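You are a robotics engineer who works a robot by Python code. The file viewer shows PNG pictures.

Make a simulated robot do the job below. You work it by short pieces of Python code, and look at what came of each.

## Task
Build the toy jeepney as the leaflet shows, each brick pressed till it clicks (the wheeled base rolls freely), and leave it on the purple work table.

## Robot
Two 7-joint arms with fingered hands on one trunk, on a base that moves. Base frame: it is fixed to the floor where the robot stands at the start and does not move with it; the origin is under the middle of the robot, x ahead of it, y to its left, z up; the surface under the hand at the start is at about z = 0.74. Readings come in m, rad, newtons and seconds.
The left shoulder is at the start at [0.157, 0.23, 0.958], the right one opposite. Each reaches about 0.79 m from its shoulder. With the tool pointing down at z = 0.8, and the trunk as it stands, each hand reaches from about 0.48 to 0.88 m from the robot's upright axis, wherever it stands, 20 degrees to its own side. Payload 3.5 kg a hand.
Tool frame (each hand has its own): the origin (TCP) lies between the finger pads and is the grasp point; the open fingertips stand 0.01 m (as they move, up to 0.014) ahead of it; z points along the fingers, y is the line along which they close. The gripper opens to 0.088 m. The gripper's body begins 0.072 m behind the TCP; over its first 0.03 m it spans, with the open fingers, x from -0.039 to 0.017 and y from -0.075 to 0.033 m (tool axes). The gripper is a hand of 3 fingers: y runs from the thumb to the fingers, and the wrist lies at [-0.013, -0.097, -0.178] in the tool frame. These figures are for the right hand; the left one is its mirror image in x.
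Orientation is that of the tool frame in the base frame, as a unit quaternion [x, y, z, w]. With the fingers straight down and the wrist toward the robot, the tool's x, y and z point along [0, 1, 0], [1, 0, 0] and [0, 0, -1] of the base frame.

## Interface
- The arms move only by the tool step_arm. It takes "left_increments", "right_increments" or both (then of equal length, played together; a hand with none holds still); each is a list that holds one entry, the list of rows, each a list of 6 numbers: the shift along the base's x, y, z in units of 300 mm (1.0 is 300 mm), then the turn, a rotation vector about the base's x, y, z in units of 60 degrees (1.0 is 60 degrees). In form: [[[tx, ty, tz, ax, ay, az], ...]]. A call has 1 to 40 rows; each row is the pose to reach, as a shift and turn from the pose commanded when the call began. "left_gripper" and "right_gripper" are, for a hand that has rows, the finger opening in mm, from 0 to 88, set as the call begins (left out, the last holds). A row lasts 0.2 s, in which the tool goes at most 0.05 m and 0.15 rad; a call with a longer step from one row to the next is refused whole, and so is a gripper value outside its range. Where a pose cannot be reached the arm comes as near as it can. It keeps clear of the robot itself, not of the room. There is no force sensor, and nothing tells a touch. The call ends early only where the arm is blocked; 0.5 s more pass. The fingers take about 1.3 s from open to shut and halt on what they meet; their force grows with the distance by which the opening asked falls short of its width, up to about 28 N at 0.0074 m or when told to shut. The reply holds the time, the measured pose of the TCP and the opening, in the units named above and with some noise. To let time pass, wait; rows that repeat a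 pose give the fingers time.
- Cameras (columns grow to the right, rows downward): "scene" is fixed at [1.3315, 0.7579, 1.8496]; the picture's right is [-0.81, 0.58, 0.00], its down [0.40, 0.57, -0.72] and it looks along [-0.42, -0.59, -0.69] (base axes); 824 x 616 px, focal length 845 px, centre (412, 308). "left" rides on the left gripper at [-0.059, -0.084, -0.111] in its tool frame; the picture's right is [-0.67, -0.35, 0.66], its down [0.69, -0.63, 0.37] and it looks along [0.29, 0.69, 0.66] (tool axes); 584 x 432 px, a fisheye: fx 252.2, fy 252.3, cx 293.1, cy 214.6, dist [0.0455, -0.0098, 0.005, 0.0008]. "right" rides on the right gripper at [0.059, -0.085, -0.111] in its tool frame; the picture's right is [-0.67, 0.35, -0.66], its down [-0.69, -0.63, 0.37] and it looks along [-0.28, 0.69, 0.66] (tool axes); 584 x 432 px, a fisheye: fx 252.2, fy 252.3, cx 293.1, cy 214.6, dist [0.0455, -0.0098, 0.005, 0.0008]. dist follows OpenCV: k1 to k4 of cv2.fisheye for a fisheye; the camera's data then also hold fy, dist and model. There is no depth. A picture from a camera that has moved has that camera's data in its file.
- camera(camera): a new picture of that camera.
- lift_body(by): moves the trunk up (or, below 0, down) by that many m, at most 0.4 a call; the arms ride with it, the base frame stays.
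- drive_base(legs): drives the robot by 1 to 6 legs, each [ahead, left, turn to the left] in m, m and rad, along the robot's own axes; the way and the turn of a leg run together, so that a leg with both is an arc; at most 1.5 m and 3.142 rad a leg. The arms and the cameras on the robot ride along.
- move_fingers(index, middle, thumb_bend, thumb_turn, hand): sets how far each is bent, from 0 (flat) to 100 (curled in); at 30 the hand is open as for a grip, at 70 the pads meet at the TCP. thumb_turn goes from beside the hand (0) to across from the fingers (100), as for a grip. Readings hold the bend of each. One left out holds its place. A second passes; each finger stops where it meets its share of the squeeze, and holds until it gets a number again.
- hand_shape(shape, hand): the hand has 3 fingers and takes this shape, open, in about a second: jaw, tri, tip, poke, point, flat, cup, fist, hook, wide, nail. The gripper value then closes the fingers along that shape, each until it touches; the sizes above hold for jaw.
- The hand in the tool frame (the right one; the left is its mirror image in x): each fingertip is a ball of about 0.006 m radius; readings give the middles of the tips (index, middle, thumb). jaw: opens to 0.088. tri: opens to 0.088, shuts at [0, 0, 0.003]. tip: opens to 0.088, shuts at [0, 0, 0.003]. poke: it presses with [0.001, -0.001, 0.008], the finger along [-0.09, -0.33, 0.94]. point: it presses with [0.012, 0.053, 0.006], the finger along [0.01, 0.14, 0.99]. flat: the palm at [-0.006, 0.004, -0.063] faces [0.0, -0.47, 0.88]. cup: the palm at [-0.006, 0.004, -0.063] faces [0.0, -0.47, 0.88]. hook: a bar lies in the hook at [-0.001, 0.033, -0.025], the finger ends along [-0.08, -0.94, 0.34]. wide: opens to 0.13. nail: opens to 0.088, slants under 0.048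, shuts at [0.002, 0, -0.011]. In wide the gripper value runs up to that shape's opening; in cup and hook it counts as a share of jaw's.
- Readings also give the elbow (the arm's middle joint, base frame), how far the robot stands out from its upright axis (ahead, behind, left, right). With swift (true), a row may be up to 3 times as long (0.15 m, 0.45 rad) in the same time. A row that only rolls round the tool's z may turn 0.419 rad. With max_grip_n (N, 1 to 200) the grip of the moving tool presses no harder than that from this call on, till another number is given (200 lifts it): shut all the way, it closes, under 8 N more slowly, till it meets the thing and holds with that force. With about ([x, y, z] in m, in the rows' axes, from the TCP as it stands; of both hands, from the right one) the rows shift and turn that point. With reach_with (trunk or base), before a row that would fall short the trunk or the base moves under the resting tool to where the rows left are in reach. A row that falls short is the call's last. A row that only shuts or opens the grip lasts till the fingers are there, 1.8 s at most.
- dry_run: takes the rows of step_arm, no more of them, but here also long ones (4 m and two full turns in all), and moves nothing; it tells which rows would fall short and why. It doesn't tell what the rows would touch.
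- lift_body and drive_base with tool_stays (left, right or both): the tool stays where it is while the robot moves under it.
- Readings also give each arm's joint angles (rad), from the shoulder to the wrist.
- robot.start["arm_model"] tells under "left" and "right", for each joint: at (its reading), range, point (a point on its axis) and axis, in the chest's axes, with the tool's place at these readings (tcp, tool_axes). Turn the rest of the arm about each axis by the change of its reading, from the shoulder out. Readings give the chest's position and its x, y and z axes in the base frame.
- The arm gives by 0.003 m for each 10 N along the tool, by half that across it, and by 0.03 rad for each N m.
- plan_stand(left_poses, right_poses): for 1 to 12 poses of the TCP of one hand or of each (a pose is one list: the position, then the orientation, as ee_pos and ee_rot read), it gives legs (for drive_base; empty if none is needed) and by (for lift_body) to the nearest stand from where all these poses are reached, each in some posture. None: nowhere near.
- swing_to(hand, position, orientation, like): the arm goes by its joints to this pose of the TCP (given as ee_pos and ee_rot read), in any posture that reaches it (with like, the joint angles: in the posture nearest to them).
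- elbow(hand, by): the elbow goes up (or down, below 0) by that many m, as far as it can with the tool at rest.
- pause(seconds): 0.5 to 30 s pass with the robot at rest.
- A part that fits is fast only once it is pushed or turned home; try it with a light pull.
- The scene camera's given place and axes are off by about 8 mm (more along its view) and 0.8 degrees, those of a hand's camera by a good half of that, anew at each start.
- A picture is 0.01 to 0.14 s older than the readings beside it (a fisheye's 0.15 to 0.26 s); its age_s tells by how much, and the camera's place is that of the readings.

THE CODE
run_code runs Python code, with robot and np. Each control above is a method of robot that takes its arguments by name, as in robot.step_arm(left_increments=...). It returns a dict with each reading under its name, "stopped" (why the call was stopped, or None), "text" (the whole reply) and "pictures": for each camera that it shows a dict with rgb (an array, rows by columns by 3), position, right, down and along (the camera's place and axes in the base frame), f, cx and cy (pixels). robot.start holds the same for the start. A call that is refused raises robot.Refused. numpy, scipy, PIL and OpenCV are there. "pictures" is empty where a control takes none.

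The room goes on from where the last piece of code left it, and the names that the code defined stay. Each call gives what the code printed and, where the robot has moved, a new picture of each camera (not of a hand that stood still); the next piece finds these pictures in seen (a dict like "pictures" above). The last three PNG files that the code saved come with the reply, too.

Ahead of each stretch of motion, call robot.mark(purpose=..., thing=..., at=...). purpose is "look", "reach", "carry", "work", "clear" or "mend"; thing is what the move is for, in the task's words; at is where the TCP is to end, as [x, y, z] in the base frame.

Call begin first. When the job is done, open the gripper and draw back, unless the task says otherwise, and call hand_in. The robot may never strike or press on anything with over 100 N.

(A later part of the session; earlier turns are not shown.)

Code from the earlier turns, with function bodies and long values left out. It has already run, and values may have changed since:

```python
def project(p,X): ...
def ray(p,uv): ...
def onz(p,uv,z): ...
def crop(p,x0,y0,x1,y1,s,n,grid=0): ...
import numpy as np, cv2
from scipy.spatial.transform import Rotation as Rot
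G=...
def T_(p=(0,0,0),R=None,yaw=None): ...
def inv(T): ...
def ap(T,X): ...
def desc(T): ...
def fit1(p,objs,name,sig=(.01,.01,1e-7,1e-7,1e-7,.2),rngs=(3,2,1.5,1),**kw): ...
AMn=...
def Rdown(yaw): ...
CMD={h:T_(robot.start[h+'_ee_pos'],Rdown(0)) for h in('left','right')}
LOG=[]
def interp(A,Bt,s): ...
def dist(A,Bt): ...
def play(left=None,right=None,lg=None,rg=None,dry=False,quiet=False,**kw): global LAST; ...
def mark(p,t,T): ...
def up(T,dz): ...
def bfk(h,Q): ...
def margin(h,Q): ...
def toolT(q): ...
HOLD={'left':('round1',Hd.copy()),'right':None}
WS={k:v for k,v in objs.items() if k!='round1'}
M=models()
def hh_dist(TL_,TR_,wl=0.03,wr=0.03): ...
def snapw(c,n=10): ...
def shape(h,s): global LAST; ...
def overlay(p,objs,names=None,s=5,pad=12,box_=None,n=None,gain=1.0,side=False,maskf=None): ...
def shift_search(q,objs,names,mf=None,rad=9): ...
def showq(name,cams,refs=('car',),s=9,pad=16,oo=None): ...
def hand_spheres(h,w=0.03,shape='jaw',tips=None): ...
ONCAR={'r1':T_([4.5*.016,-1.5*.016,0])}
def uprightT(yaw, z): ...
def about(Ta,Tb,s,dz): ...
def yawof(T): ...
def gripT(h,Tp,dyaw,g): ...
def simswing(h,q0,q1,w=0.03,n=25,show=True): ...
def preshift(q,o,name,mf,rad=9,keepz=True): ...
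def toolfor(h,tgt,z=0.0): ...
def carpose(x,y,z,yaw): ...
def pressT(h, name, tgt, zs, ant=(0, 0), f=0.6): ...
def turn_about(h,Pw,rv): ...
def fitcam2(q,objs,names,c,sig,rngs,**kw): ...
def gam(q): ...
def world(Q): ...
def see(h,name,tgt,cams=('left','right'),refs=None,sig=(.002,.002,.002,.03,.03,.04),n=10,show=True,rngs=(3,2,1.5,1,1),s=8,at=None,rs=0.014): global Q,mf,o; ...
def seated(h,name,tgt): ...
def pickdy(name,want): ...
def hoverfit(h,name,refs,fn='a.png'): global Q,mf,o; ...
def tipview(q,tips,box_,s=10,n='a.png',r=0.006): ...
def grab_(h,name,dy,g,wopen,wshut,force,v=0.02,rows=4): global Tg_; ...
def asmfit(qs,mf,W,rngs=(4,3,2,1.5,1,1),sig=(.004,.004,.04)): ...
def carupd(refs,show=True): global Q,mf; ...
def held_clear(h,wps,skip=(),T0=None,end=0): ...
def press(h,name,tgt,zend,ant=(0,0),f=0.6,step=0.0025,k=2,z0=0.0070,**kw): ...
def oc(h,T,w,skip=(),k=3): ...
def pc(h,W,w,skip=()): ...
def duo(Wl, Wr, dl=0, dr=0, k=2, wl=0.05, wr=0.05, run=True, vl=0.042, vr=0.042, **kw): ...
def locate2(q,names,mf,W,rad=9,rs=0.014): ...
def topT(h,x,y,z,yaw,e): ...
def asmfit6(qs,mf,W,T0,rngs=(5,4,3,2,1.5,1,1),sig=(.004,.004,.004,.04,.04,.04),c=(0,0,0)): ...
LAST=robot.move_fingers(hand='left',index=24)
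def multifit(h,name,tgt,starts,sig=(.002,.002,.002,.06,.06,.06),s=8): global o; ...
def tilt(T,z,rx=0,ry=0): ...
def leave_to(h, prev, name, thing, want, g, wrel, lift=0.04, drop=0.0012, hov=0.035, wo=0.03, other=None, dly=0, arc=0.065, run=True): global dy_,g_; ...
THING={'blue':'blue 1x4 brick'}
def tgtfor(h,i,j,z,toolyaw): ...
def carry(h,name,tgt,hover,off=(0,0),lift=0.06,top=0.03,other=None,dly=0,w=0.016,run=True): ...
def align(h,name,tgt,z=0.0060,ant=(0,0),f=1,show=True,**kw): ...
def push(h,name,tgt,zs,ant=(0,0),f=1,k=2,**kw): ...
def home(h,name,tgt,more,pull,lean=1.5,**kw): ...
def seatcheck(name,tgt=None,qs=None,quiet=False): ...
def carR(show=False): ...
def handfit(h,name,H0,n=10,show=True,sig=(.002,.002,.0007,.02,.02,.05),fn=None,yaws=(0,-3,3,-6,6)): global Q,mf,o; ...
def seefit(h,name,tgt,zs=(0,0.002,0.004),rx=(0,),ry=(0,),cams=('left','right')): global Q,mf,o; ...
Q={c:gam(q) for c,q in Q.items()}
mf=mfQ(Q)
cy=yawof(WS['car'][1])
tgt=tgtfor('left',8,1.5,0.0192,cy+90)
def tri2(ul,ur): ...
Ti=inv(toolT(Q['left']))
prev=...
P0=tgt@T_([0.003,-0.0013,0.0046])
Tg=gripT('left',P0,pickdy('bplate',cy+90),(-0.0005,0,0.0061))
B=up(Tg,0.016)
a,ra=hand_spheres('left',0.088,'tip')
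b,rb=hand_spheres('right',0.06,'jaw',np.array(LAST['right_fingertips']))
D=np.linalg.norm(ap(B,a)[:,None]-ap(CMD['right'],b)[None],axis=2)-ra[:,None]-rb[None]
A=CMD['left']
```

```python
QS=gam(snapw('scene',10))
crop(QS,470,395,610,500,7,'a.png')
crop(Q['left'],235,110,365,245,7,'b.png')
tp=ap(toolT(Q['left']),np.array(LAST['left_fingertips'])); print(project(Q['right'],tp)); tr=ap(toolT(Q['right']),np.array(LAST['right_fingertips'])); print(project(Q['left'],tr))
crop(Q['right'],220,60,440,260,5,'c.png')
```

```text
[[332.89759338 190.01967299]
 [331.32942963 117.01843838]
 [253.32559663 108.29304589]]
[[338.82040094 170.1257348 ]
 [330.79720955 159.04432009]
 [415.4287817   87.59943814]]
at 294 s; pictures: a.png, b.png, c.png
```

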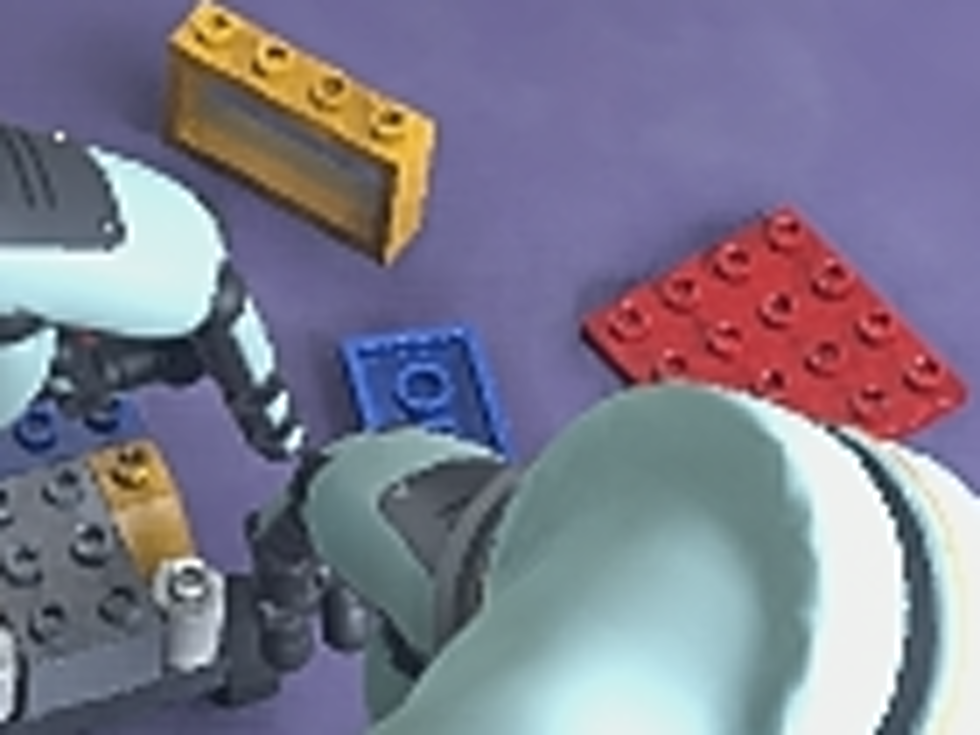

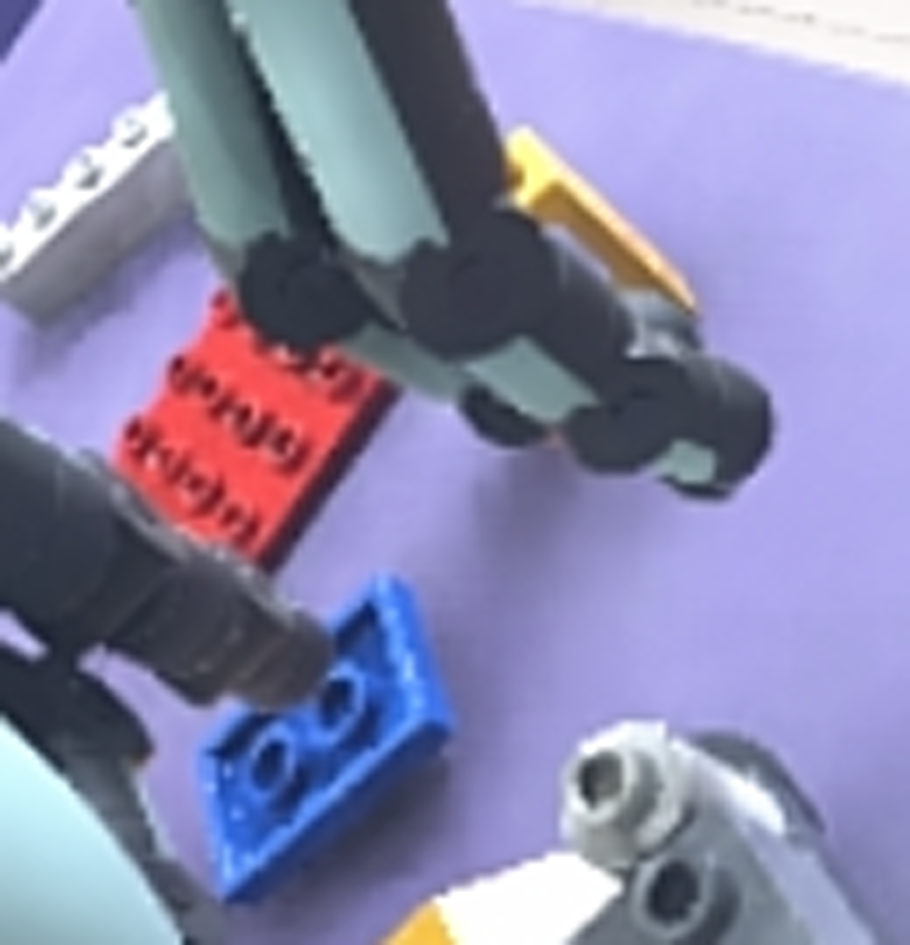

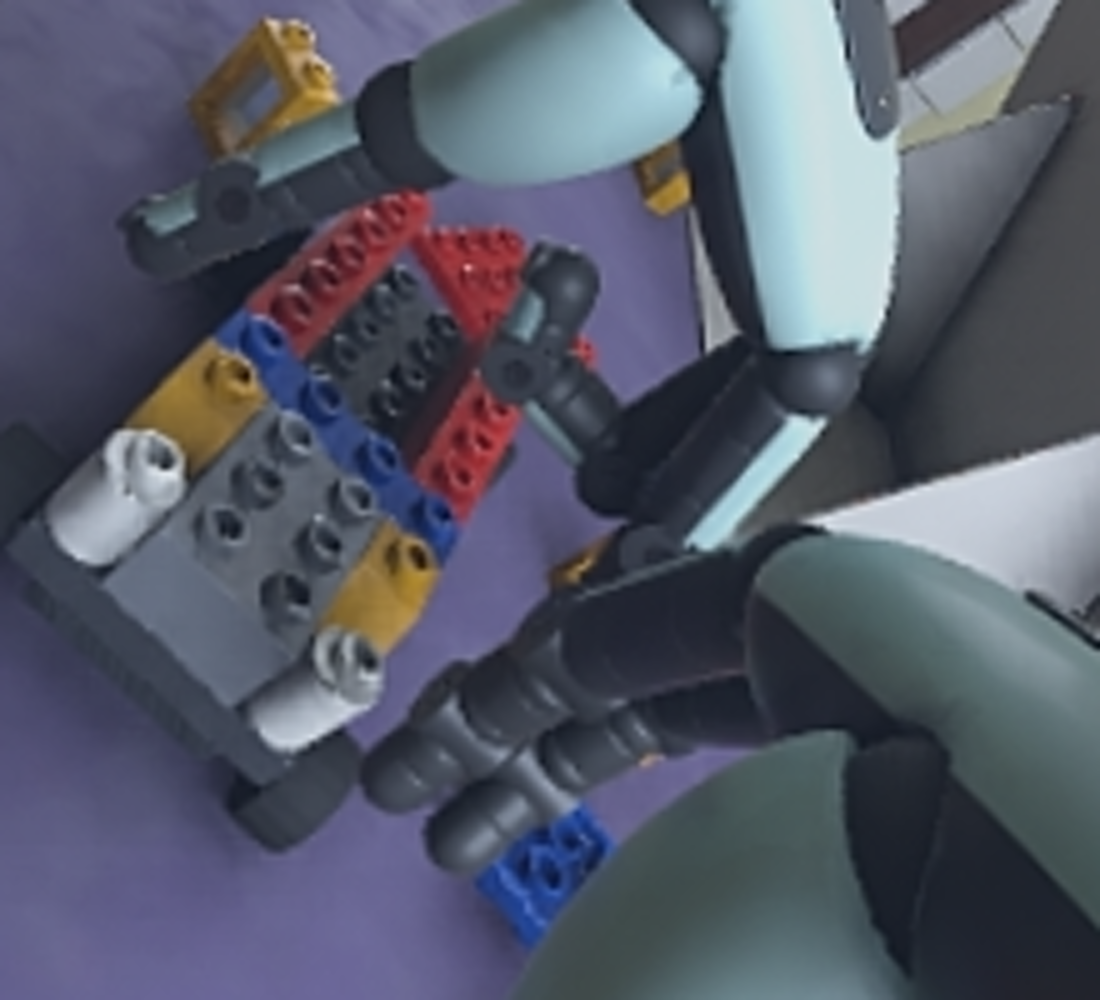

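```python
zt=0.73852
uv=np.array([(388,575),(449,718),(222,893),(200,752)])/7+[235,110]
X=onz(Q['left'],uv,zt+0.011); print((X*1000).round(1),[round(np.linalg.norm(X[i]-X[(i+1)%4])*1000,1) for i in range(4)])
c=X.mean(0); d=(X[0]-X[3])+(X[1]-X[2]); ya=np.degrees(np.arctan2(d[1],d[0]))
PU=T_([c[0],c[1],zt+0.011],Rot.from_euler('z',ya,degrees=True).as_matrix()@np.diag([1,-1,-1.])); print(desc(PU))
o=world(Q); o['bplate']=('p23',PU)
b,st=fit1([Q['left'],Q['right']],o,'bplate',sig=(.002,.002,1e-7,1e-7,1e-7,.05),rngs=(2,1.5,1,1),maskf=mf); print(desc(o['bplate'][1]),st)
WS['bplate']=o['bplate']; showq('bplate',('left','right'),[],s=10)
print(M['p23']['pr'][:3])
for n in('winC','roofB','scr','car'): print(n,(ap(inv(WS['bplate'][1]),[WS[n][1][:3,3]])[0]*1000).round())
print('in car frame',desc(inv(WS['car'][1])@WS['bplate'][1]))
```

```text
[[691.5 247.2 749.5]
 [721.6 234.7 749.5]
 [699.3 191.7 749.5]
 [674.4 205.7 749.5]] [np.float64(32.6), np.float64(48.4), np.float64(28.6), np.float64(44.8)]
mm[696.69 219.80 749.52] yaw 65.05 pitch 0.00 roll 180.00
mm[694.91 221.20 749.52] yaw 65.67 pitch 0.00 roll 180.00 [(119, 154, 0.35), (30, 47, 0.8)]
[{'t': 'poly', 'eq': array([[-1.    , -0.    , -0.    , -0.0238],
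       [ 0.    , -1.    ,  0.    , -0.0158],
       [-0.    , -0.    , -1.    , -0.    ],
       [-0.    , -0.    ,  1.    , -0.0064],
       [ 0.    ,  1.    , -0.    , -0.0158],
       [ 1.    , -0.    , -0.    , -0.0238]]), 'E': [(array([-0.0238, -0.0158,  0.0064]), array([-0.0238, -0.0158,  0.    ]), array([-1., -0., -0.]), array([ 0., -1.,  0.])), (array([-0.0238,  0.0158,  0.    ]), array([-0.0238, -0.0158,  0.    ]), array([-1., -0., -0.]), array([-0., -0., -1.])), (array([-0.0238,  0.0158,  0.0064]), array([-0.0238, -0.0158,  0.0064]), array([-1., -0., -0.]), array([-0., -0.,  1.])), (array([-0.0238,  0.0158,  0.0064]), array([-0.0238,  0.0158,  0.    ]), array([-1., -0., -0.]), array([ 0.,  1., -0.])), (array([ 0.0238, -0.0158,  0.    ]), array([-0.0238, -0.0158,  0.    ]), array([ 0., -1.,  0.]), array([-0., -0., -1.])), (array([ 0.0238, -0.0158,  0.0064]), array([-0.0238, -0.0158,  0.0064]), array([ 0., -1.,  0.]), array([-0., -0.,  1.])), (array([ 0.0238, -0.0158,  0.0064]), array([ 0.0238, -0.0158,  0.    ]), array([ 0., -1.,  0.]), array([ 1., -0., -0.])), (array([0.0238, 0.0158, 0.    ]), array([-0.0238,  0.0158,  0.    ]), array([-0., -0., -1.]), array([ 0.,  1., -0.])), (array([0.0238, 0.0158, 0.    ]), array([ 0.0238, -0.0158,  0.    ]), array([-0., -0., -1.]), array([ 1., -0., -0.])), (array([0.0238, 0.0158, 0.0064]), array([-0.0238,  0.0158,  0.0064]), array([-0., -0.,  1.]), array([ 0.,  1., -0.])), (array([0.0238, 0.0158, 0.0064]), array([ 0.0238, -0.0158,  0.0064]), array([-0., -0.,  1.]), array([ 1., -0., -0.])), (array([0.0238, 0.0158, 0.0064]), array([0.0238, 0.0158, 0.    ]), array([ 0.,  1., -0.]), array([ 1., -0., -0.]))], 'V': array([[-0.0238, -0.0158,  0.    ],
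       [-0.0238, -0.0158,  0.0064],
       [-0.0238,  0.0158,  0.    ],
       [-0.0238,  0.0158,  0.0064],
       [ 0.0238, -0.0158,  0.    ],
       [ 0.0238, -0.0158,  0.0064],
       [ 0.0238,  0.0158,  0.    ],
       [ 0.0238,  0.0158,  0.0064]]), 'c': array([0.    , 0.    , 0.0032]), 'rad': np.float64(0.028745782299321756)}, {'t': 'cyl', 'b': array([-0.016 , -0.008 ,  0.0064]), 'ax': array([0., 0., 1.]), 'u': array([0., 1., 0.]), 'v': array([-1.,  0.,  0.]), 'r': 0.0048, 'h': 0.0046, 'hole': 0.003, 'tag': 'stud', 'c': array([-0.016 , -0.008 ,  0.0087]), 'rad': np.float64(0.005322593352868505)}, {'t': 'cyl', 'b': array([-0.016 ,  0.008 ,  0.0064]), 'ax': array([0., 0., 1.]), 'u': array([0., 1., 0.]), 'v': array([-1.,  0.,  0.]), 'r': 0.0048, 'h': 0.0046, 'hole': 0.003, 'tag': 'stud', 'c': array([-0.016 ,  0.008 ,  0.0087]), 'rad': np.float64(0.005322593352868505)}]
winC [ 69. -32.  11.]
roofB [ -5. -82.  11.]
scr [-81.  12.  11.]
car [ -9. 113. -20.]
in car frame mm[23.26 110.94 -20.14] yaw -7.08 pitch 0.00 roll 180.00
at 294 s; pictures: a.png, b.png
```

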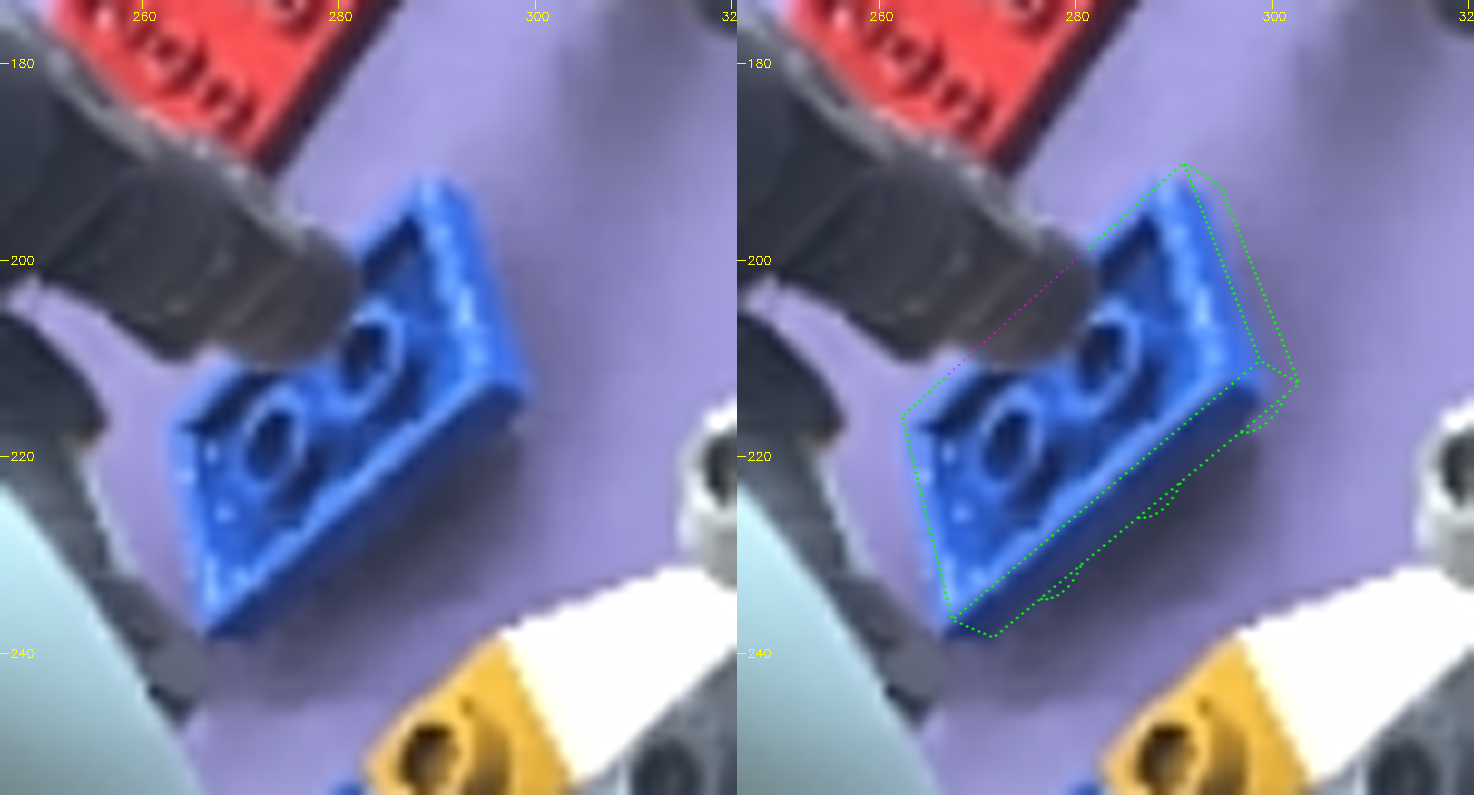

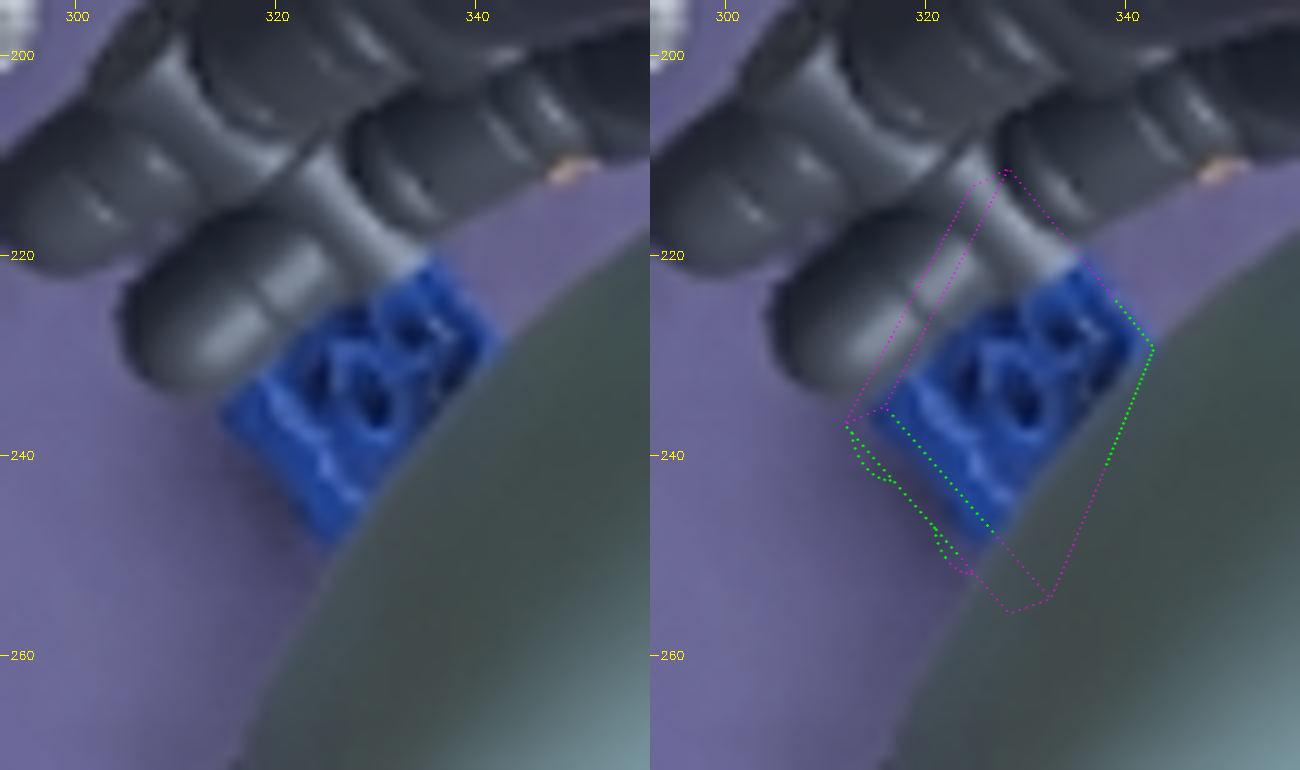

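```python
res=[]
for z in(0.011,0.0087,0.0064):
  for dx in(-0.005,-0.003,-0.001):
    for dy in(-0.002,0,0.002):
        oo=world(Q); oo['bplate']=('p23',up(WS['bplate'][1],z-0.011)@T_([dx,dy,0]))
        b,st=fit1([Q['left'],Q['right']],oo,'bplate',sig=(.002,.002,.002,1e-7,1e-7,.05),rngs=(2,1.5,1,1),maskf=mf); sc=sum(shift_search(q,oo,['bplate'],mf,0)[3] for q in Q.values()); res.append((sc,oo,st))
res.sort(key=lambda x:-x[0])
for sc,oo,st in res[:8]: print(round(sc,2),desc(oo['bplate'][1]),st)
o=res[0][1]; showq('bplate',('left','right'),[],s=10)
```

```text
0.63 mm[695.09 218.76 751.10] yaw 66.05 pitch 0.00 roll 180.00 [(126, 154, 0.34), (37, 47, 0.5)]
0.62 mm[693.38 218.41 749.76] yaw 65.59 pitch 0.00 roll -180.00 [(128, 151, 0.31), (36, 47, 0.54)]
0.62 mm[694.18 218.96 750.19] yaw 66.56 pitch 0.00 roll 180.00 [(130, 151, 0.29), (29, 48, 0.73)]
0.61 mm[692.89 218.14 749.24] yaw 66.03 pitch 0.00 roll 180.00 [(127, 151, 0.32), (36, 48, 0.52)]
0.61 mm[695.10 218.44 751.18] yaw 65.85 pitch 0.00 roll -180.00 [(128, 154, 0.32), (39, 47, 0.43)]
0.61 mm[694.37 218.41 750.59] yaw 65.86 pitch 0.00 roll -180.00 [(128, 154, 0.32), (36, 46, 0.49)]
0.59 mm[692.12 218.46 748.35] yaw 65.82 pitch 0.00 roll -180.00 [(136, 151, 0.31), (29, 46, 0.89)]
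0.59 mm[691.88 218.12 748.35] yaw 66.03 pitch 0.00 roll 180.00 [(127, 151, 0.29), (33, 47, 0.77)]
at 294 s; pictures: a.png, b.png
```

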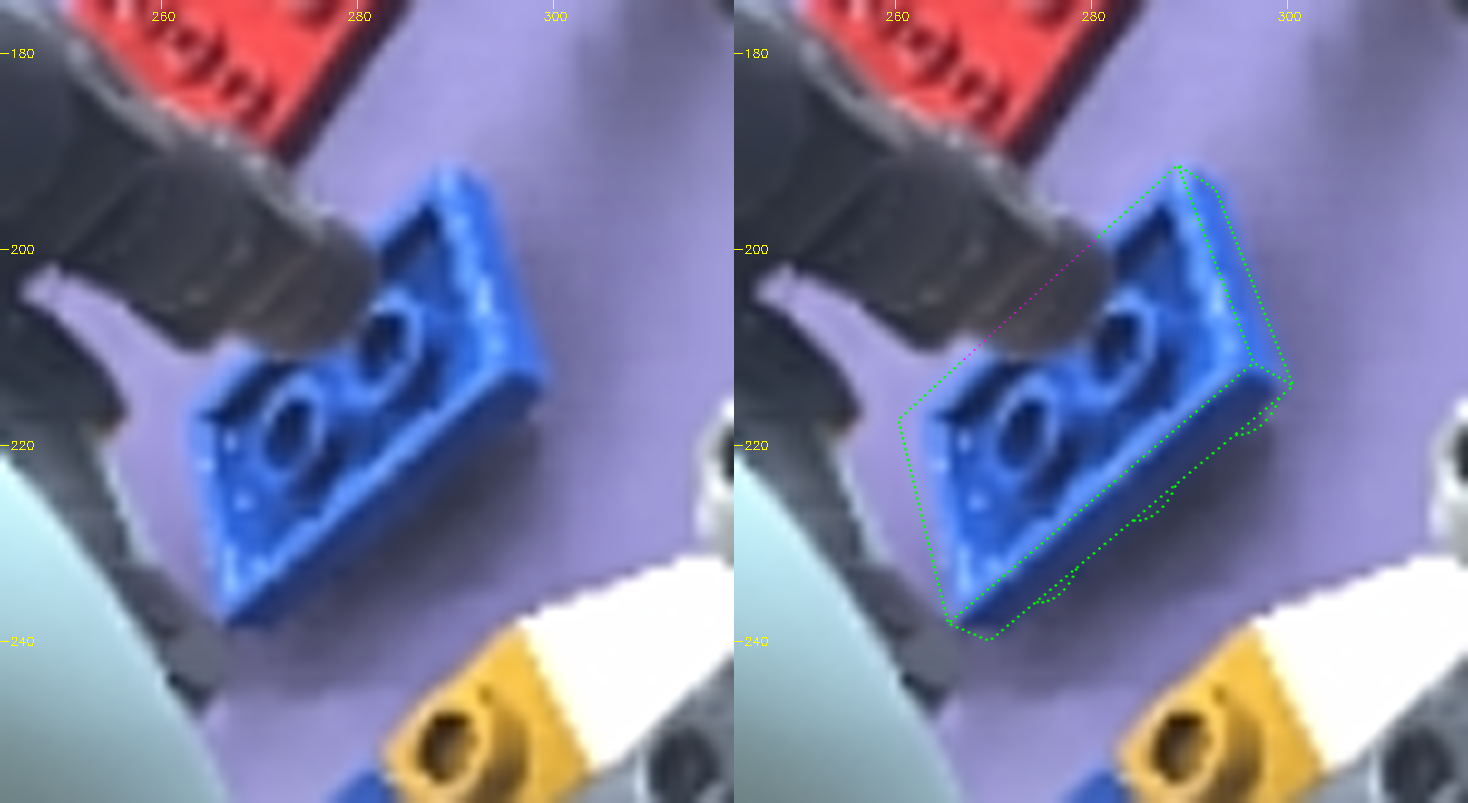

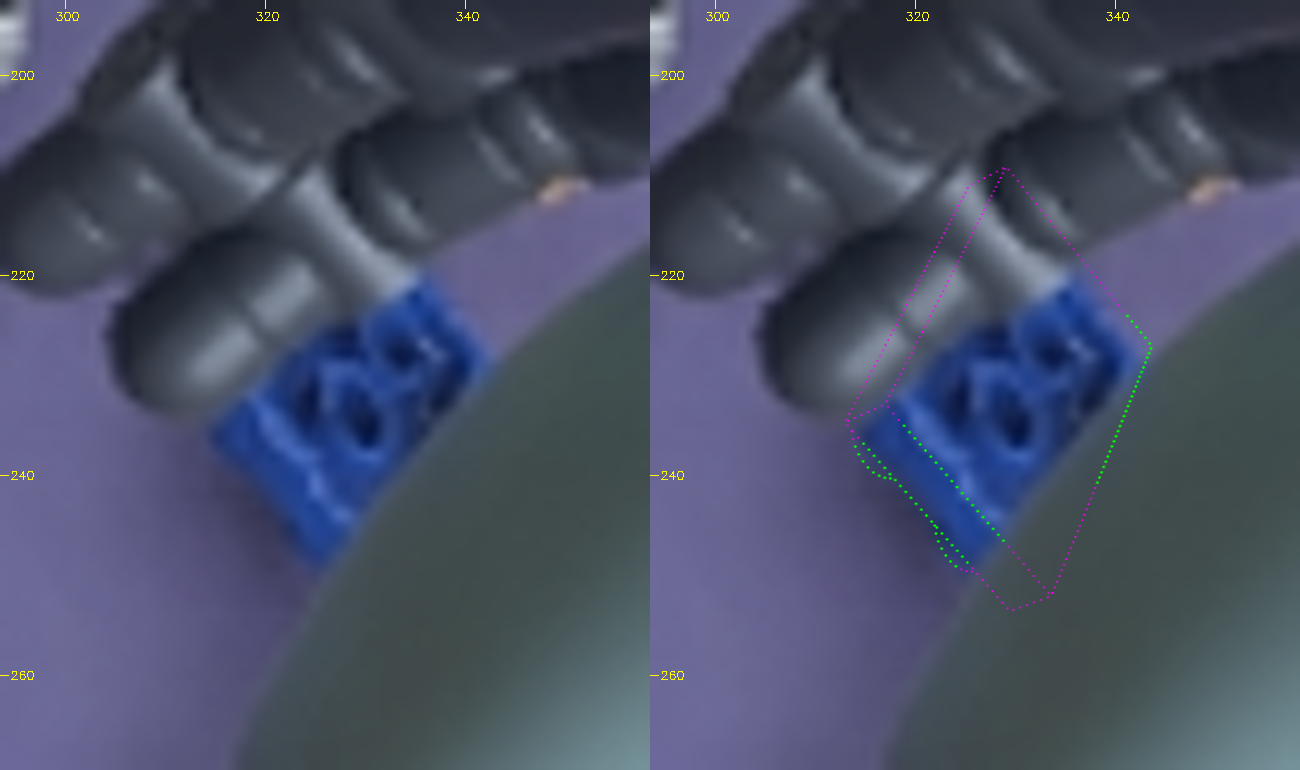

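```python
X=onz(QS,np.array([(338,340),(470,323)])/7+[470,395],zt+0.011); print((X*1000).round(1),np.linalg.norm(X[0]-X[1]))
o=world(Q); o['bplate']=res[1][1]['bplate']
overlay(Q['left'],o,['bplate','roofB','white','winC','car']+list(ONCAR),s=4.5,box_=np.array([220,110,410,340]),n='a.png',maskf=mf,side=True)
overlay(QS,o,['bplate','roofB','scr','car']+list(ONCAR),s=5,box_=np.array([450,390,610,510]),n='b.png',side=True)
```

```text
[[699.8 191.3 749.5]
 [671.7 205.7 749.5]] 0.0315550763599537
at 294 s; pictures: a.png, b.png
```

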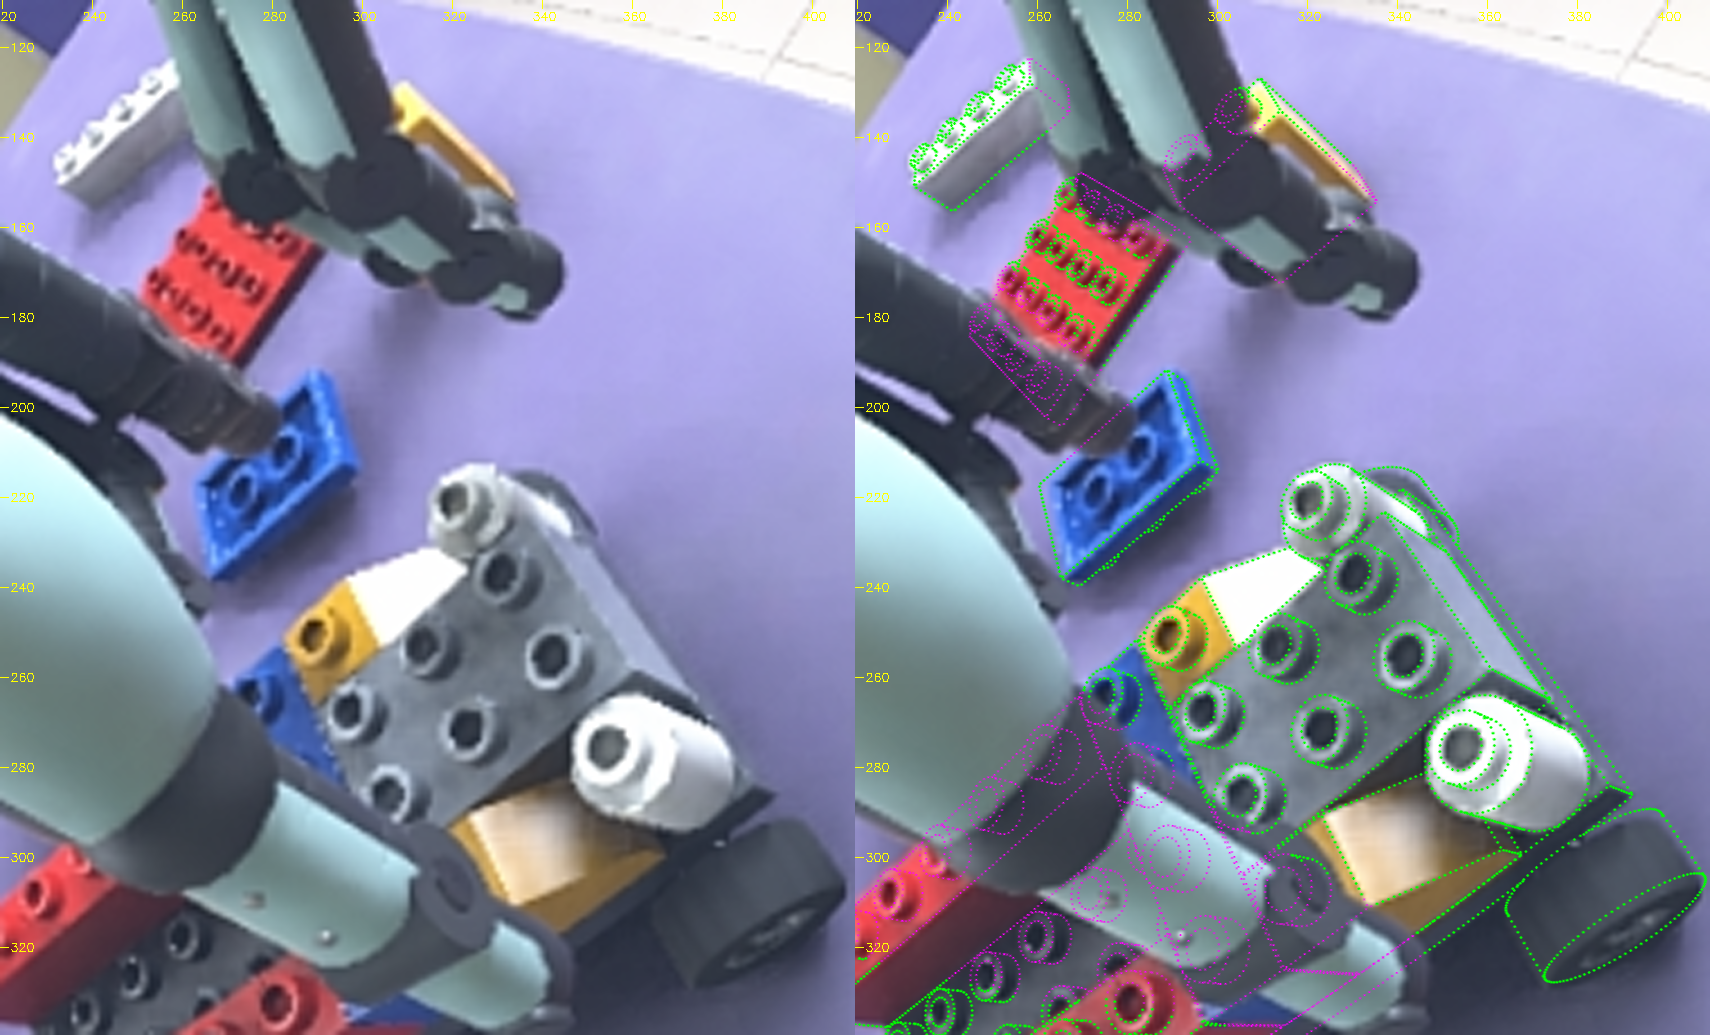

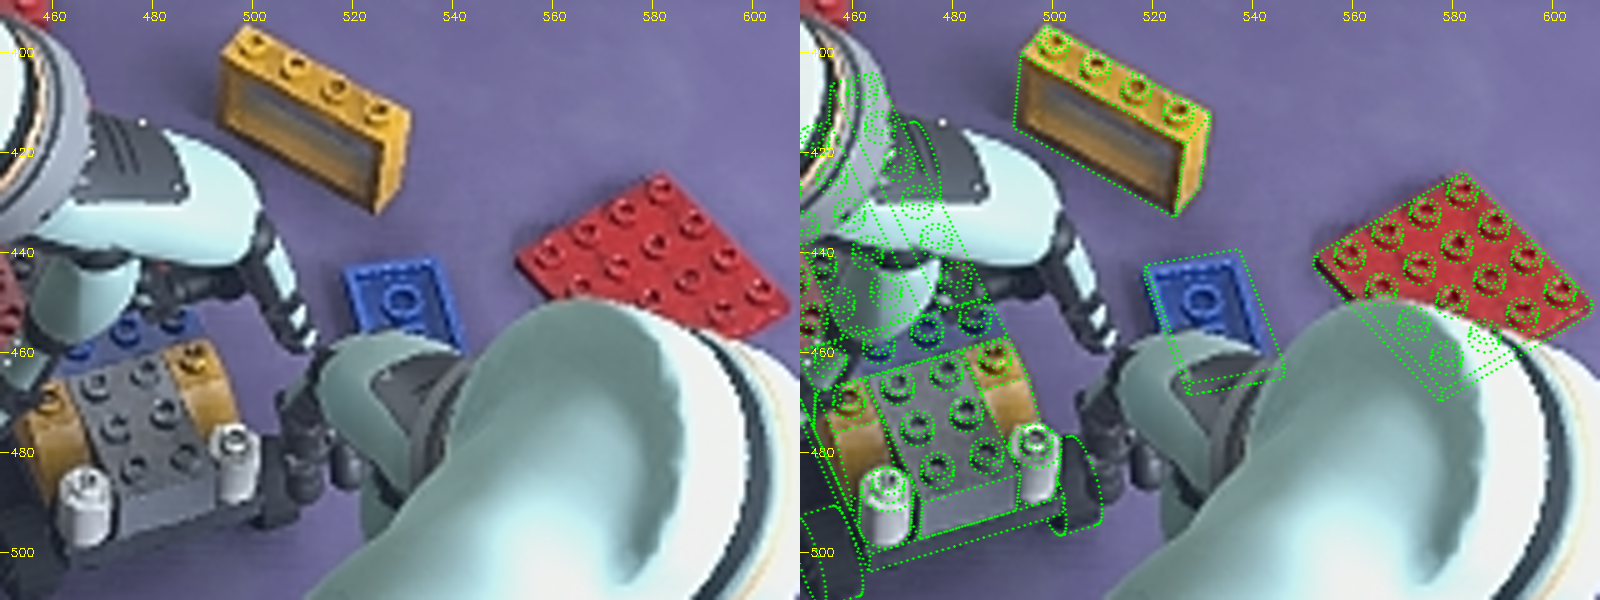

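```python
WS['bplate']=('p23',T_([0.6965,0.2197,zt+0.011],Rot.from_euler('z',63.5,degrees=True).as_matrix()@np.diag([1,-1,-1.])))
Ch=T_(LAST['chest position'],np.array(LAST['chest axes']).T); Chi=inv(Ch)
def follow(h,q0,Ts):
    # Ts: (N,K,4,4) world poses; least-change IK along them
    rg=AMn[h]['rg']; N,K=Ts.shape[:2]; q=np.tile(q0,(N,1)) if np.ndim(q0)==1 else q0.copy(); out=[]; err=np.zeros(N); els=[]
    for k in range(K):
        Tt=Chi@Ts[:,k]
        for it in range(5):
            R,t,pts,axs=bfk(h,q); e=np.hstack([Tt[:,:3,3]-t,0.2*Rot.from_matrix(Tt[:,:3,:3]@R.transpose(0,2,1)).as_rotvec()])
            J=np.concatenate([np.cross(axs,t[:,None]-pts),0.2*axs],2).transpose(0,2,1)
            dq=(J.transpose(0,2,1)@np.linalg.solve(J@J.transpose(0,2,1)+1e-4*np.eye(6),e[...,None]))[...,0]
            q=np.clip(q+dq*np.minimum(1,0.3/(np.abs(dq).max(1,keepdims=True)+1e-9)),rg[:,0]+0.03,rg[:,1]-0.03)
        err=np.maximum(err,np.linalg.norm(e,axis=1)); out.append(q.copy()); els.append(ap(Ch,pts[:,3]))
    return np.stack(out,1),err,np.stack(els,1)
def line(A,B,K=14): return np.array([interp(A,B,(k+1)/K) for k in range(K)])
Tp1=T_([0.6965,0.2197,zt+0.0118],Rdown(243.5))
print(oc('right',Tp1,0.060,['bplate']))
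qr=np.array(LAST['right_joint angles']); ql=np.array(LAST['left_joint angles'])
qq,e,_=follow('right',qr,line(CMD['right'],up(Tp1,0.09))[None]); qr1=qq[0,-1]; print(qr1.round(2),e)
f_=np.array([np.cos(2.91),np.sin(2.91),0]); l_=np.array([-f_[1],f_[0],0]); u_=np.array([0,0,1.])
C=[]
for p in([0.73,0.08,0.88],[0.73,0.08,0.95],[0.73,0.16,0.88]):
  for el in(-20,0,20,40):
    for az in(50,70,90,110):
      z1=np.cos(np.radians(el))*(np.cos(np.radians(az))*f_+np.sin(np.radians(az))*l_)+np.sin(np.radians(el))*u_
      a=np.cross(z1,u_); a/=np.linalg.norm(a); b=np.cross(a,z1)   # a: forward-ish, b: up-ish
      for ro in range(-120,121,20):
        y1=np.cos(np.radians(ro))*a+np.sin(np.radians(ro))*b; R1=np.c_[np.cross(y1,z1),y1,z1]
        for s in(1,-1):
            y2=s*R1[:,0]; R2=np.c_[np.cross(y2,-z1),y2,-z1]; C.append(((p,el,az,ro,s),T_(p,R1),T_(p,R2)))
A1=up(Tp1,0.09); A2=up(CMD['left'],0.03)
q1,e1,l1=follow('right',qr1,np.array([line(A1,c[1]) for c in C])); q2,e2,l2=follow('left',ql,np.array([line(A2,c[2]) for c in C]))
m1=margin('right',q1).min(1); m2=margin('left',q2).min(1); t1=np.abs(q1[:,-1]-qr1).max(1); t2=np.abs(q2[:,-1]-ql).max(1)
def low(h,T): S,R=hand_spheres(h,0.06); return (ap(T,S)[:,2]-R).min()
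ok=(e1<2e-3)&(e2<2e-3)&(m1>0.15)&(m2>0.15)&(l1[...,2].min(1)>0.82)&(l2[...,2].min(1)>0.82)
ang=np.array([max(dist(A1,c[1])[1],dist(A2,c[2])[1]) for c in C]); print(ok.sum(),len(C))
for k in sorted(np.where(ok)[0],key=lambda k:t1[k]+t2[k]+ang[k])[:22]:
    print(C[k][0],'ang %.2f m %.2f %.2f'%(ang[k],m1[k],m2[k]),q1[k,-1].round(1),q2[k,-1].round(1),'low %.3f %.3f'%(low('right',C[k][1]),low('left',C[k][2])))
```

```text
[(1, 'scr'), (26, 'winC'), (30, 'roofB')]
[ 1.4   0.68 -0.49  0.95  2.03 -1.79 -0.4 ] [2.4763208e-09]
83 1248
([0.73, 0.08, 0.95], -20, 90, 40, -1) ang 2.07 m 0.70 0.47 [ 0.9  0.5 -0.2  1.6  1.9 -0.8  0.2] [ 1.   0.4 -0.3  1.6  1.6 -1.   2.2] low 0.888 0.889
([0.73, 0.16, 0.88], -20, 90, 20, -1) ang 2.19 m 0.69 0.43 [ 0.8  0.7 -0.2  1.6  1.9 -0.8  0.4] [ 1.1  0.2 -0.4  1.2  1.7 -1.1  2.2] low 0.843 0.815
([0.73, 0.08, 0.95], -20, 90, 80, -1) ang 1.93 m 0.40 0.49 [ 1.   0.3 -0.   1.3  2.5 -1.4 -0.7] [ 0.9  0.5 -0.6  1.7  1.3 -0.2  1.5] low 0.864 0.838
([0.73, 0.08, 0.95], -20, 90, 20, -1) ang 2.19 m 0.73 0.45 [ 0.9  0.7 -0.3  1.8  1.5 -0.7  0.9] [ 1.1  0.4 -0.3  1.5  1.8 -1.3  2.4] low 0.913 0.885
([0.73, 0.08, 0.95], -20, 90, 100, -1) ang 1.92 m 0.19 0.50 [ 1.1  0.3  0.   1.1  2.7 -1.7 -0.9] [ 1.   0.5 -0.7  1.6  0.7  0.2  1.6] low 0.868 0.806
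([0.73, 0.16, 0.88], -20, 90, 0, -1) ang 2.34 m 0.73 0.41 [ 0.8  0.8 -0.4  1.7  1.7 -0.8  1. ] [ 1.2  0.2 -0.3  1.   2.  -1.4  2.4] low 0.865 0.816
([0.73, 0.08, 0.88], -20, 90, 0, -1) ang 2.34 m 0.73 0.44 [ 0.9  0.7 -0.4  1.8  1.3 -0.8  1.4] [ 1.1  0.4 -0.3  1.3  2.1 -1.4  2.5] low 0.865 0.816
([0.73, 0.08, 0.95], -20, 90, 0, -1) ang 2.34 m 0.68 0.35 [ 1.   0.8 -0.4  1.8  1.3 -0.9  1.6] [ 1.2  0.4 -0.3  1.4  2.1 -1.5  2.6] low 0.935 0.886
([0.73, 0.08, 0.95], -20, 50, -120, 1) ang 2.34 m 0.81 0.38 [ 1.3  0.6 -0.3  1.6  2.  -2.1 -2. ] [ 1.3  0.3 -0.2  0.8  2.5 -1.7  1.3] low 0.909 0.869
([0.73, 0.08, 0.95], -20, 70, -120, 1) ang 2.62 m 0.54 0.48 [ 1.4  0.5 -0.2  1.4  2.3 -2.3 -2.3] [ 1.1  0.3 -0.2  1.4  2.  -1.1  1.5] low 0.909 0.869
([0.73, 0.08, 0.88], -20, 50, -120, 1) ang 2.34 m 0.83 0.34 [ 1.1  0.5 -0.3  1.6  1.9 -1.9 -2.2] [ 1.3  0.2 -0.2  0.6  2.5 -1.7  1.1] low 0.839 0.799
([0.73, 0.08, 0.95], 20, 110, -20, 1) ang 2.21 m 0.26 0.49 [ 1.   0.6 -0.4  1.4  2.5 -0.9  1. ] [ 1.1  0.7 -0.7  1.7 -0.1  0.1  1.5] low 0.854 0.866
([0.73, 0.08, 0.95], 40, 50, -100, 1) ang 2.87 m 0.48 0.46 [ 1.   0.9 -0.8  1.9  0.3 -0.1 -2.2] [ 1.5  0.5 -0.5  1.2  2.  -1.6  1. ] low 0.855 0.931
([0.73, 0.16, 0.88], -20, 90, -20, -1) ang 2.51 m 0.76 0.33 [ 1.   1.  -0.5  1.7  1.6 -0.9  1.6] [ 1.4  0.1 -0.3  0.7  2.2 -1.7  2.6] low 0.854 0.816
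([0.73, 0.08, 0.95], 0, 50, -120, 1) ang 2.46 m 0.62 0.46 [ 1.1  0.6 -0.2  1.8  1.8 -1.6 -2.4] [ 1.4  0.4 -0.3  0.9  2.3 -1.7  1.3] low 0.898 0.909
([0.73, 0.16, 0.88], -20, 70, -120, 1) ang 2.62 m 0.50 0.46 [ 1.2  0.6 -0.1  1.3  2.3 -2.3 -2.5] [ 1.1  0.1 -0.3  1.   2.1 -1.1  1.1] low 0.839 0.799
([0.73, 0.08, 0.95], -20, 50, -100, 1) ang 2.62 m 0.73 0.35 [ 1.3  0.6 -0.4  1.7  1.9 -2.1 -2.2] [ 1.2  0.2 -0.2  0.9  2.5 -1.5  0.9] low 0.906 0.838
([0.73, 0.08, 0.95], 20, 110, -40, 1) ang 2.36 m 0.24 0.48 [ 1.1  0.7 -0.5  1.4  2.5 -1.1  1.5] [ 1.1  0.7 -0.7  1.8  0.  -0.3  1.8] low 0.883 0.878
([0.73, 0.08, 0.95], 0, 70, -120, 1) ang 2.69 m 0.37 0.47 [ 1.2  0.5 -0.1  1.5  2.2 -2.  -2.6] [ 1.2  0.4 -0.3  1.4  1.9 -1.3  1.6] low 0.898 0.909
([0.73, 0.08, 0.88], 0, 50, -120, 1) ang 2.46 m 0.44 0.46 [ 0.9  0.5 -0.3  1.8  1.7 -1.5 -2.6] [ 1.3  0.3 -0.3  0.8  2.3 -1.6  1.2] low 0.828 0.839
([0.73, 0.08, 0.88], 20, 110, -40, 1) ang 2.36 m 0.25 0.48 [ 1.   0.6 -0.4  1.3  2.5 -1.2  1.3] [ 0.9  0.6 -0.7  1.7 -0.3 -0.1  1.9] low 0.813 0.808
([0.73, 0.16, 0.88], 0, 50, -120, 1) ang 2.46 m 0.31 0.16 [ 0.9  0.6 -0.1  1.7  1.9 -1.6 -2.7] [ 1.6  0.1 -0.2  0.2  2.2 -1.6  0.9] low 0.828 0.839
at 294 s; pictures: none, as the robot has not moved
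```

```python
def near(h,T,w,n,shape='jaw',tips=None):
    S,R=hand_spheres(h,w,shape,tips); c=ap(inv(WS[n][1])@T,S); e=M[WS[n][0]]['dim']; lo=np.array([-e[0]/2,-e[1]/2,0]); hi=np.array([e[0]/2,e[1]/2,e[2]])
    d=np.linalg.norm(c-np.clip(c,lo,hi),axis=1)-R; k=d.argmin(); return round(d[k]*1000,1),(S[k]*1000).round(),(c[k]*1000).round()
print((ap(inv(Tp1)@WS['scr'][1],[[x*.0318,y*.0078,z] for x in(-1,1) for y in(-1,1) for z in(0.0384,)])*1000).round())
for w in(0.060,0.056,0.054):
    for dy in(0,-0.002):
        for dx in(0,0.002,-0.002):
            print(w,dy,dx,near('right',Tp1@T_([dx,dy,0]),w,'scr'),near('right',Tp1@T_([dx,dy,0]),w,'scr','tip')[0])
```

```text
[[-15.  62. -27.]
 [ -3.  51. -27.]
 [ 29. 108. -27.]
 [ 41.  97. -27.]]
0.06 0 0 (np.float64(2.1), array([-10.,  44., -25.]), array([-42.,   8.,  37.])) 2.0
0.06 0 0.002 (np.float64(0.8), array([-10.,  44., -25.]), array([-41.,   9.,  37.])) 3.5
0.06 0 -0.002 (np.float64(2.9), array([  7.,  44., -25.]), array([-31.,  19.,  37.])) 0.8
0.06 -0.002 0 (np.float64(3.5), array([-11.,  45., -31.]), array([-43.,   8.,  42.])) 3.6
0.06 -0.002 0.002 (np.float64(2.4), array([-11.,  45., -31.]), array([-42.,  10.,  42.])) 4.9
0.06 -0.002 -0.002 (np.float64(4.3), array([  7.,  44., -25.]), array([-33.,  20.,  37.])) 2.5
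0.056 0 0 (np.float64(2.9), array([-11.,  43., -31.]), array([-43.,   8.,  42.])) 3.0
0.056 0 0.002 (np.float64(1.8), array([-11.,  43., -31.]), array([-41.,   9.,  42.])) 4.4
0.056 0 -0.002 (np.float64(3.8), array([  7.,  43., -25.]), array([-32.,  20.,  37.])) 1.8
0.056 -0.002 0 (np.float64(4.4), array([-11.,  43., -31.]), array([-44.,   9.,  42.])) 4.6
0.056 -0.002 0.002 (np.float64(3.3), array([-11.,  43., -31.]), array([-43.,  11.,  42.])) 5.8
0.056 -0.002 -0.002 (np.float64(5.2), array([  8.,  43., -31.]), array([-33.,  21.,  42.])) 3.5
0.054 0 0 (np.float64(3.3), array([-11.,  43., -31.]), array([-43.,   8.,  42.])) 3.5
0.054 0 0.002 (np.float64(2.2), array([-11.,  43., -31.]), array([-42.,  10.,  42.])) 4.8
0.054 0 -0.002 (np.float64(4.2), array([  8.,  43., -31.]), array([-32.,  20.,  42.])) 2.4
0.054 -0.002 0 (np.float64(4.8), array([-11.,  43., -31.]), array([-44.,  10.,  42.])) 5.1
0.054 -0.002 0.002 (np.float64(3.8), array([-11.,  43., -31.]), array([-43.,  11.,  42.])) 6.3
0.054 -0.002 -0.002 (np.float64(5.6), array([  8.,  43., -31.]), array([-33.,  21.,  42.])) 4.0
at 294 s; pictures: none, as the robot has not moved
```

```python
def hopose(p,el,az,ro,s):
    z1=np.cos(np.radians(el))*(np.cos(np.radians(az))*f_+np.sin(np.radians(az))*l_)+np.sin(np.radians(el))*u_
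    a=np.cross(z1,u_); a/=np.linalg.norm(a); b=np.cross(a,z1); y1=np.cos(np.radians(ro))*a+np.sin(np.radians(ro))*b; R1=np.c_[np.cross(y1,z1),y1,z1]
    y2=s*R1[:,0]; T1=T_(p,R1); return T1,T_(ap(T1,[[0,0,0.0045]])[0],np.c_[np.cross(y2,-z1),y2,-z1])
for c in[([0.73,0.08,0.90],-20,90,40,-1),([0.73,0.08,0.90],-10,90,40,-1),([0.73,0.08,0.90],-10,90,20,-1),([0.73,0.08,0.90],0,90,30,-1),([0.73,0.08,0.90],0,100,40,-1),([0.73,0.08,0.90],10,100,30,-1)]:
    T1,T2=hopose(*c); P2=T2@T_([0,0,-0.06]); print(c,'gap',round(hh_dist(T2,T1,0.044,0.047)*1000),'low %.3f %.3f'%(low('right',T1),low('left',P2)))
    q1,e1,l1=follow('right',qr1,line(A1,T1)[None]); q2,e2,l2=follow('left',ql,np.concatenate([line(A2,P2),line(P2,T2,3)])[None]); print('  ',q1[0,-1].round(1),e1.round(4),l1[0,-1].round(2),q2[0,-1].round(1),e2.round(4),l2[0,-1].round(2))
    play(right=[up(Tp1,0.05),Tp1,A1]+list(line(A1,T1,8)),dry=True)
    play(left=[A2]+list(line(A2,P2,8))+[T2]+list(line(T2,A2,8))+[CMD['left']],dry=True)
```

```text
([0.73, 0.08, 0.9], -20, 90, 40, -1) gap 20 low 0.838 0.817
   [ 0.8  0.4 -0.2  1.6  2.  -0.8  0. ] [0.] [1.11 0.29 0.8 ] [ 0.9  0.4 -0.3  1.6  1.6 -0.9  2. ] [0.] [ 0.95 -0.32  0.81]
right hand would fall short: row 10, 11 (row 10: the arm would meet the other arm; short by 0.011 m and 0.105 rad; the last pose is in reach with the trunk moved by 0.05 m; with reach_with the robot looks for a place from which the rows are in reach)
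every row is in reach
([0.73, 0.08, 0.9], -10, 90, 40, -1) gap 20 low 0.805 0.832
   [ 0.8  0.3 -0.1  1.5  2.1 -0.9 -0.2] [0.] [1.11 0.26 0.78] [ 1.   0.4 -0.4  1.6  1.5 -1.1  2.2] [0.] [ 0.93 -0.32  0.82]
right hand would fall short: row 10, 11 (row 10: the arm would meet the other arm; short by 0.02 m and 0.175 rad; the last pose is in reach with the trunk moved by 0.05 m; with reach_with the robot looks for a place from which the rows are in reach)
every row is in reach
([0.73, 0.08, 0.9], -10, 90, 20, -1) gap 20 low 0.831 0.828
   [ 0.8  0.5 -0.3  1.7  1.8 -0.6  0.5] [0.] [1.12 0.3  0.8 ] [ 1.1  0.4 -0.4  1.5  1.8 -1.3  2.4] [0.] [ 0.91 -0.32  0.85]
right hand would fall short: row 10, 11 (row 10: the arm would meet the other arm; short by 0.018 m and 0.192 rad; the last pose is in reach with the trunk moved by -0.1 m; with reach_with the robot looks for a place from which the rows are in reach)
every row is in reach
([0.73, 0.08, 0.9], 0, 90, 30, -1) gap 20 low 0.785 0.846
   [ 0.7  0.3 -0.1  1.5  2.2 -0.8 -0.1] [0.] [1.12 0.25 0.77] [ 1.1  0.5 -0.4  1.6  1.6 -1.3  2.5] [0.] [ 0.9  -0.32  0.86]
right hand would fall short: row 9, 10, 11 (row 9: the arm would meet the other arm; short by 0.003 m and 0.035 rad; the last pose is in reach with the trunk moved by 0.05 m; with reach_with the robot looks for a place from which the rows are in reach)
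every row is in reach
([0.73, 0.08, 0.9], 0, 100, 40, -1) gap 20 low 0.773 0.849
   [ 0.9  0.3 -0.   1.3  2.5 -1.1 -0.3] [0.] [1.09 0.24 0.79] [ 1.   0.5 -0.4  1.8  1.2 -1.2  2.6] [0.] [ 0.92 -0.33  0.83]
right hand would fall short: row 10, 11 (row 10: the arm would meet the other arm; short by 0.012 m and 0.122 rad; the last pose is in reach with the trunk moved by -0.1 m; with reach_with the robot looks for a place from which the rows are in reach)
every row is in reach
([0.73, 0.08, 0.9], 10, 100, 30, -1) gap 20 low 0.755 0.864
   [ 0.8  0.2 -0.1  1.3  2.5 -1.  -0.2] [0.] [1.1  0.23 0.78] [ 1.2  0.5 -0.5  1.7  1.4 -1.5  2.9] [0.] [ 0.89 -0.32  0.87]
right hand would fall short: row 10, 11 (row 10: the arm would meet the other arm; short by 0.016 m and 0.192 rad; the last pose is in reach with the trunk moved by 0.05 m; with reach_with the robot looks for a place from which the rows are in reach)
every row is in reach
at 294 s; pictures: scene
```

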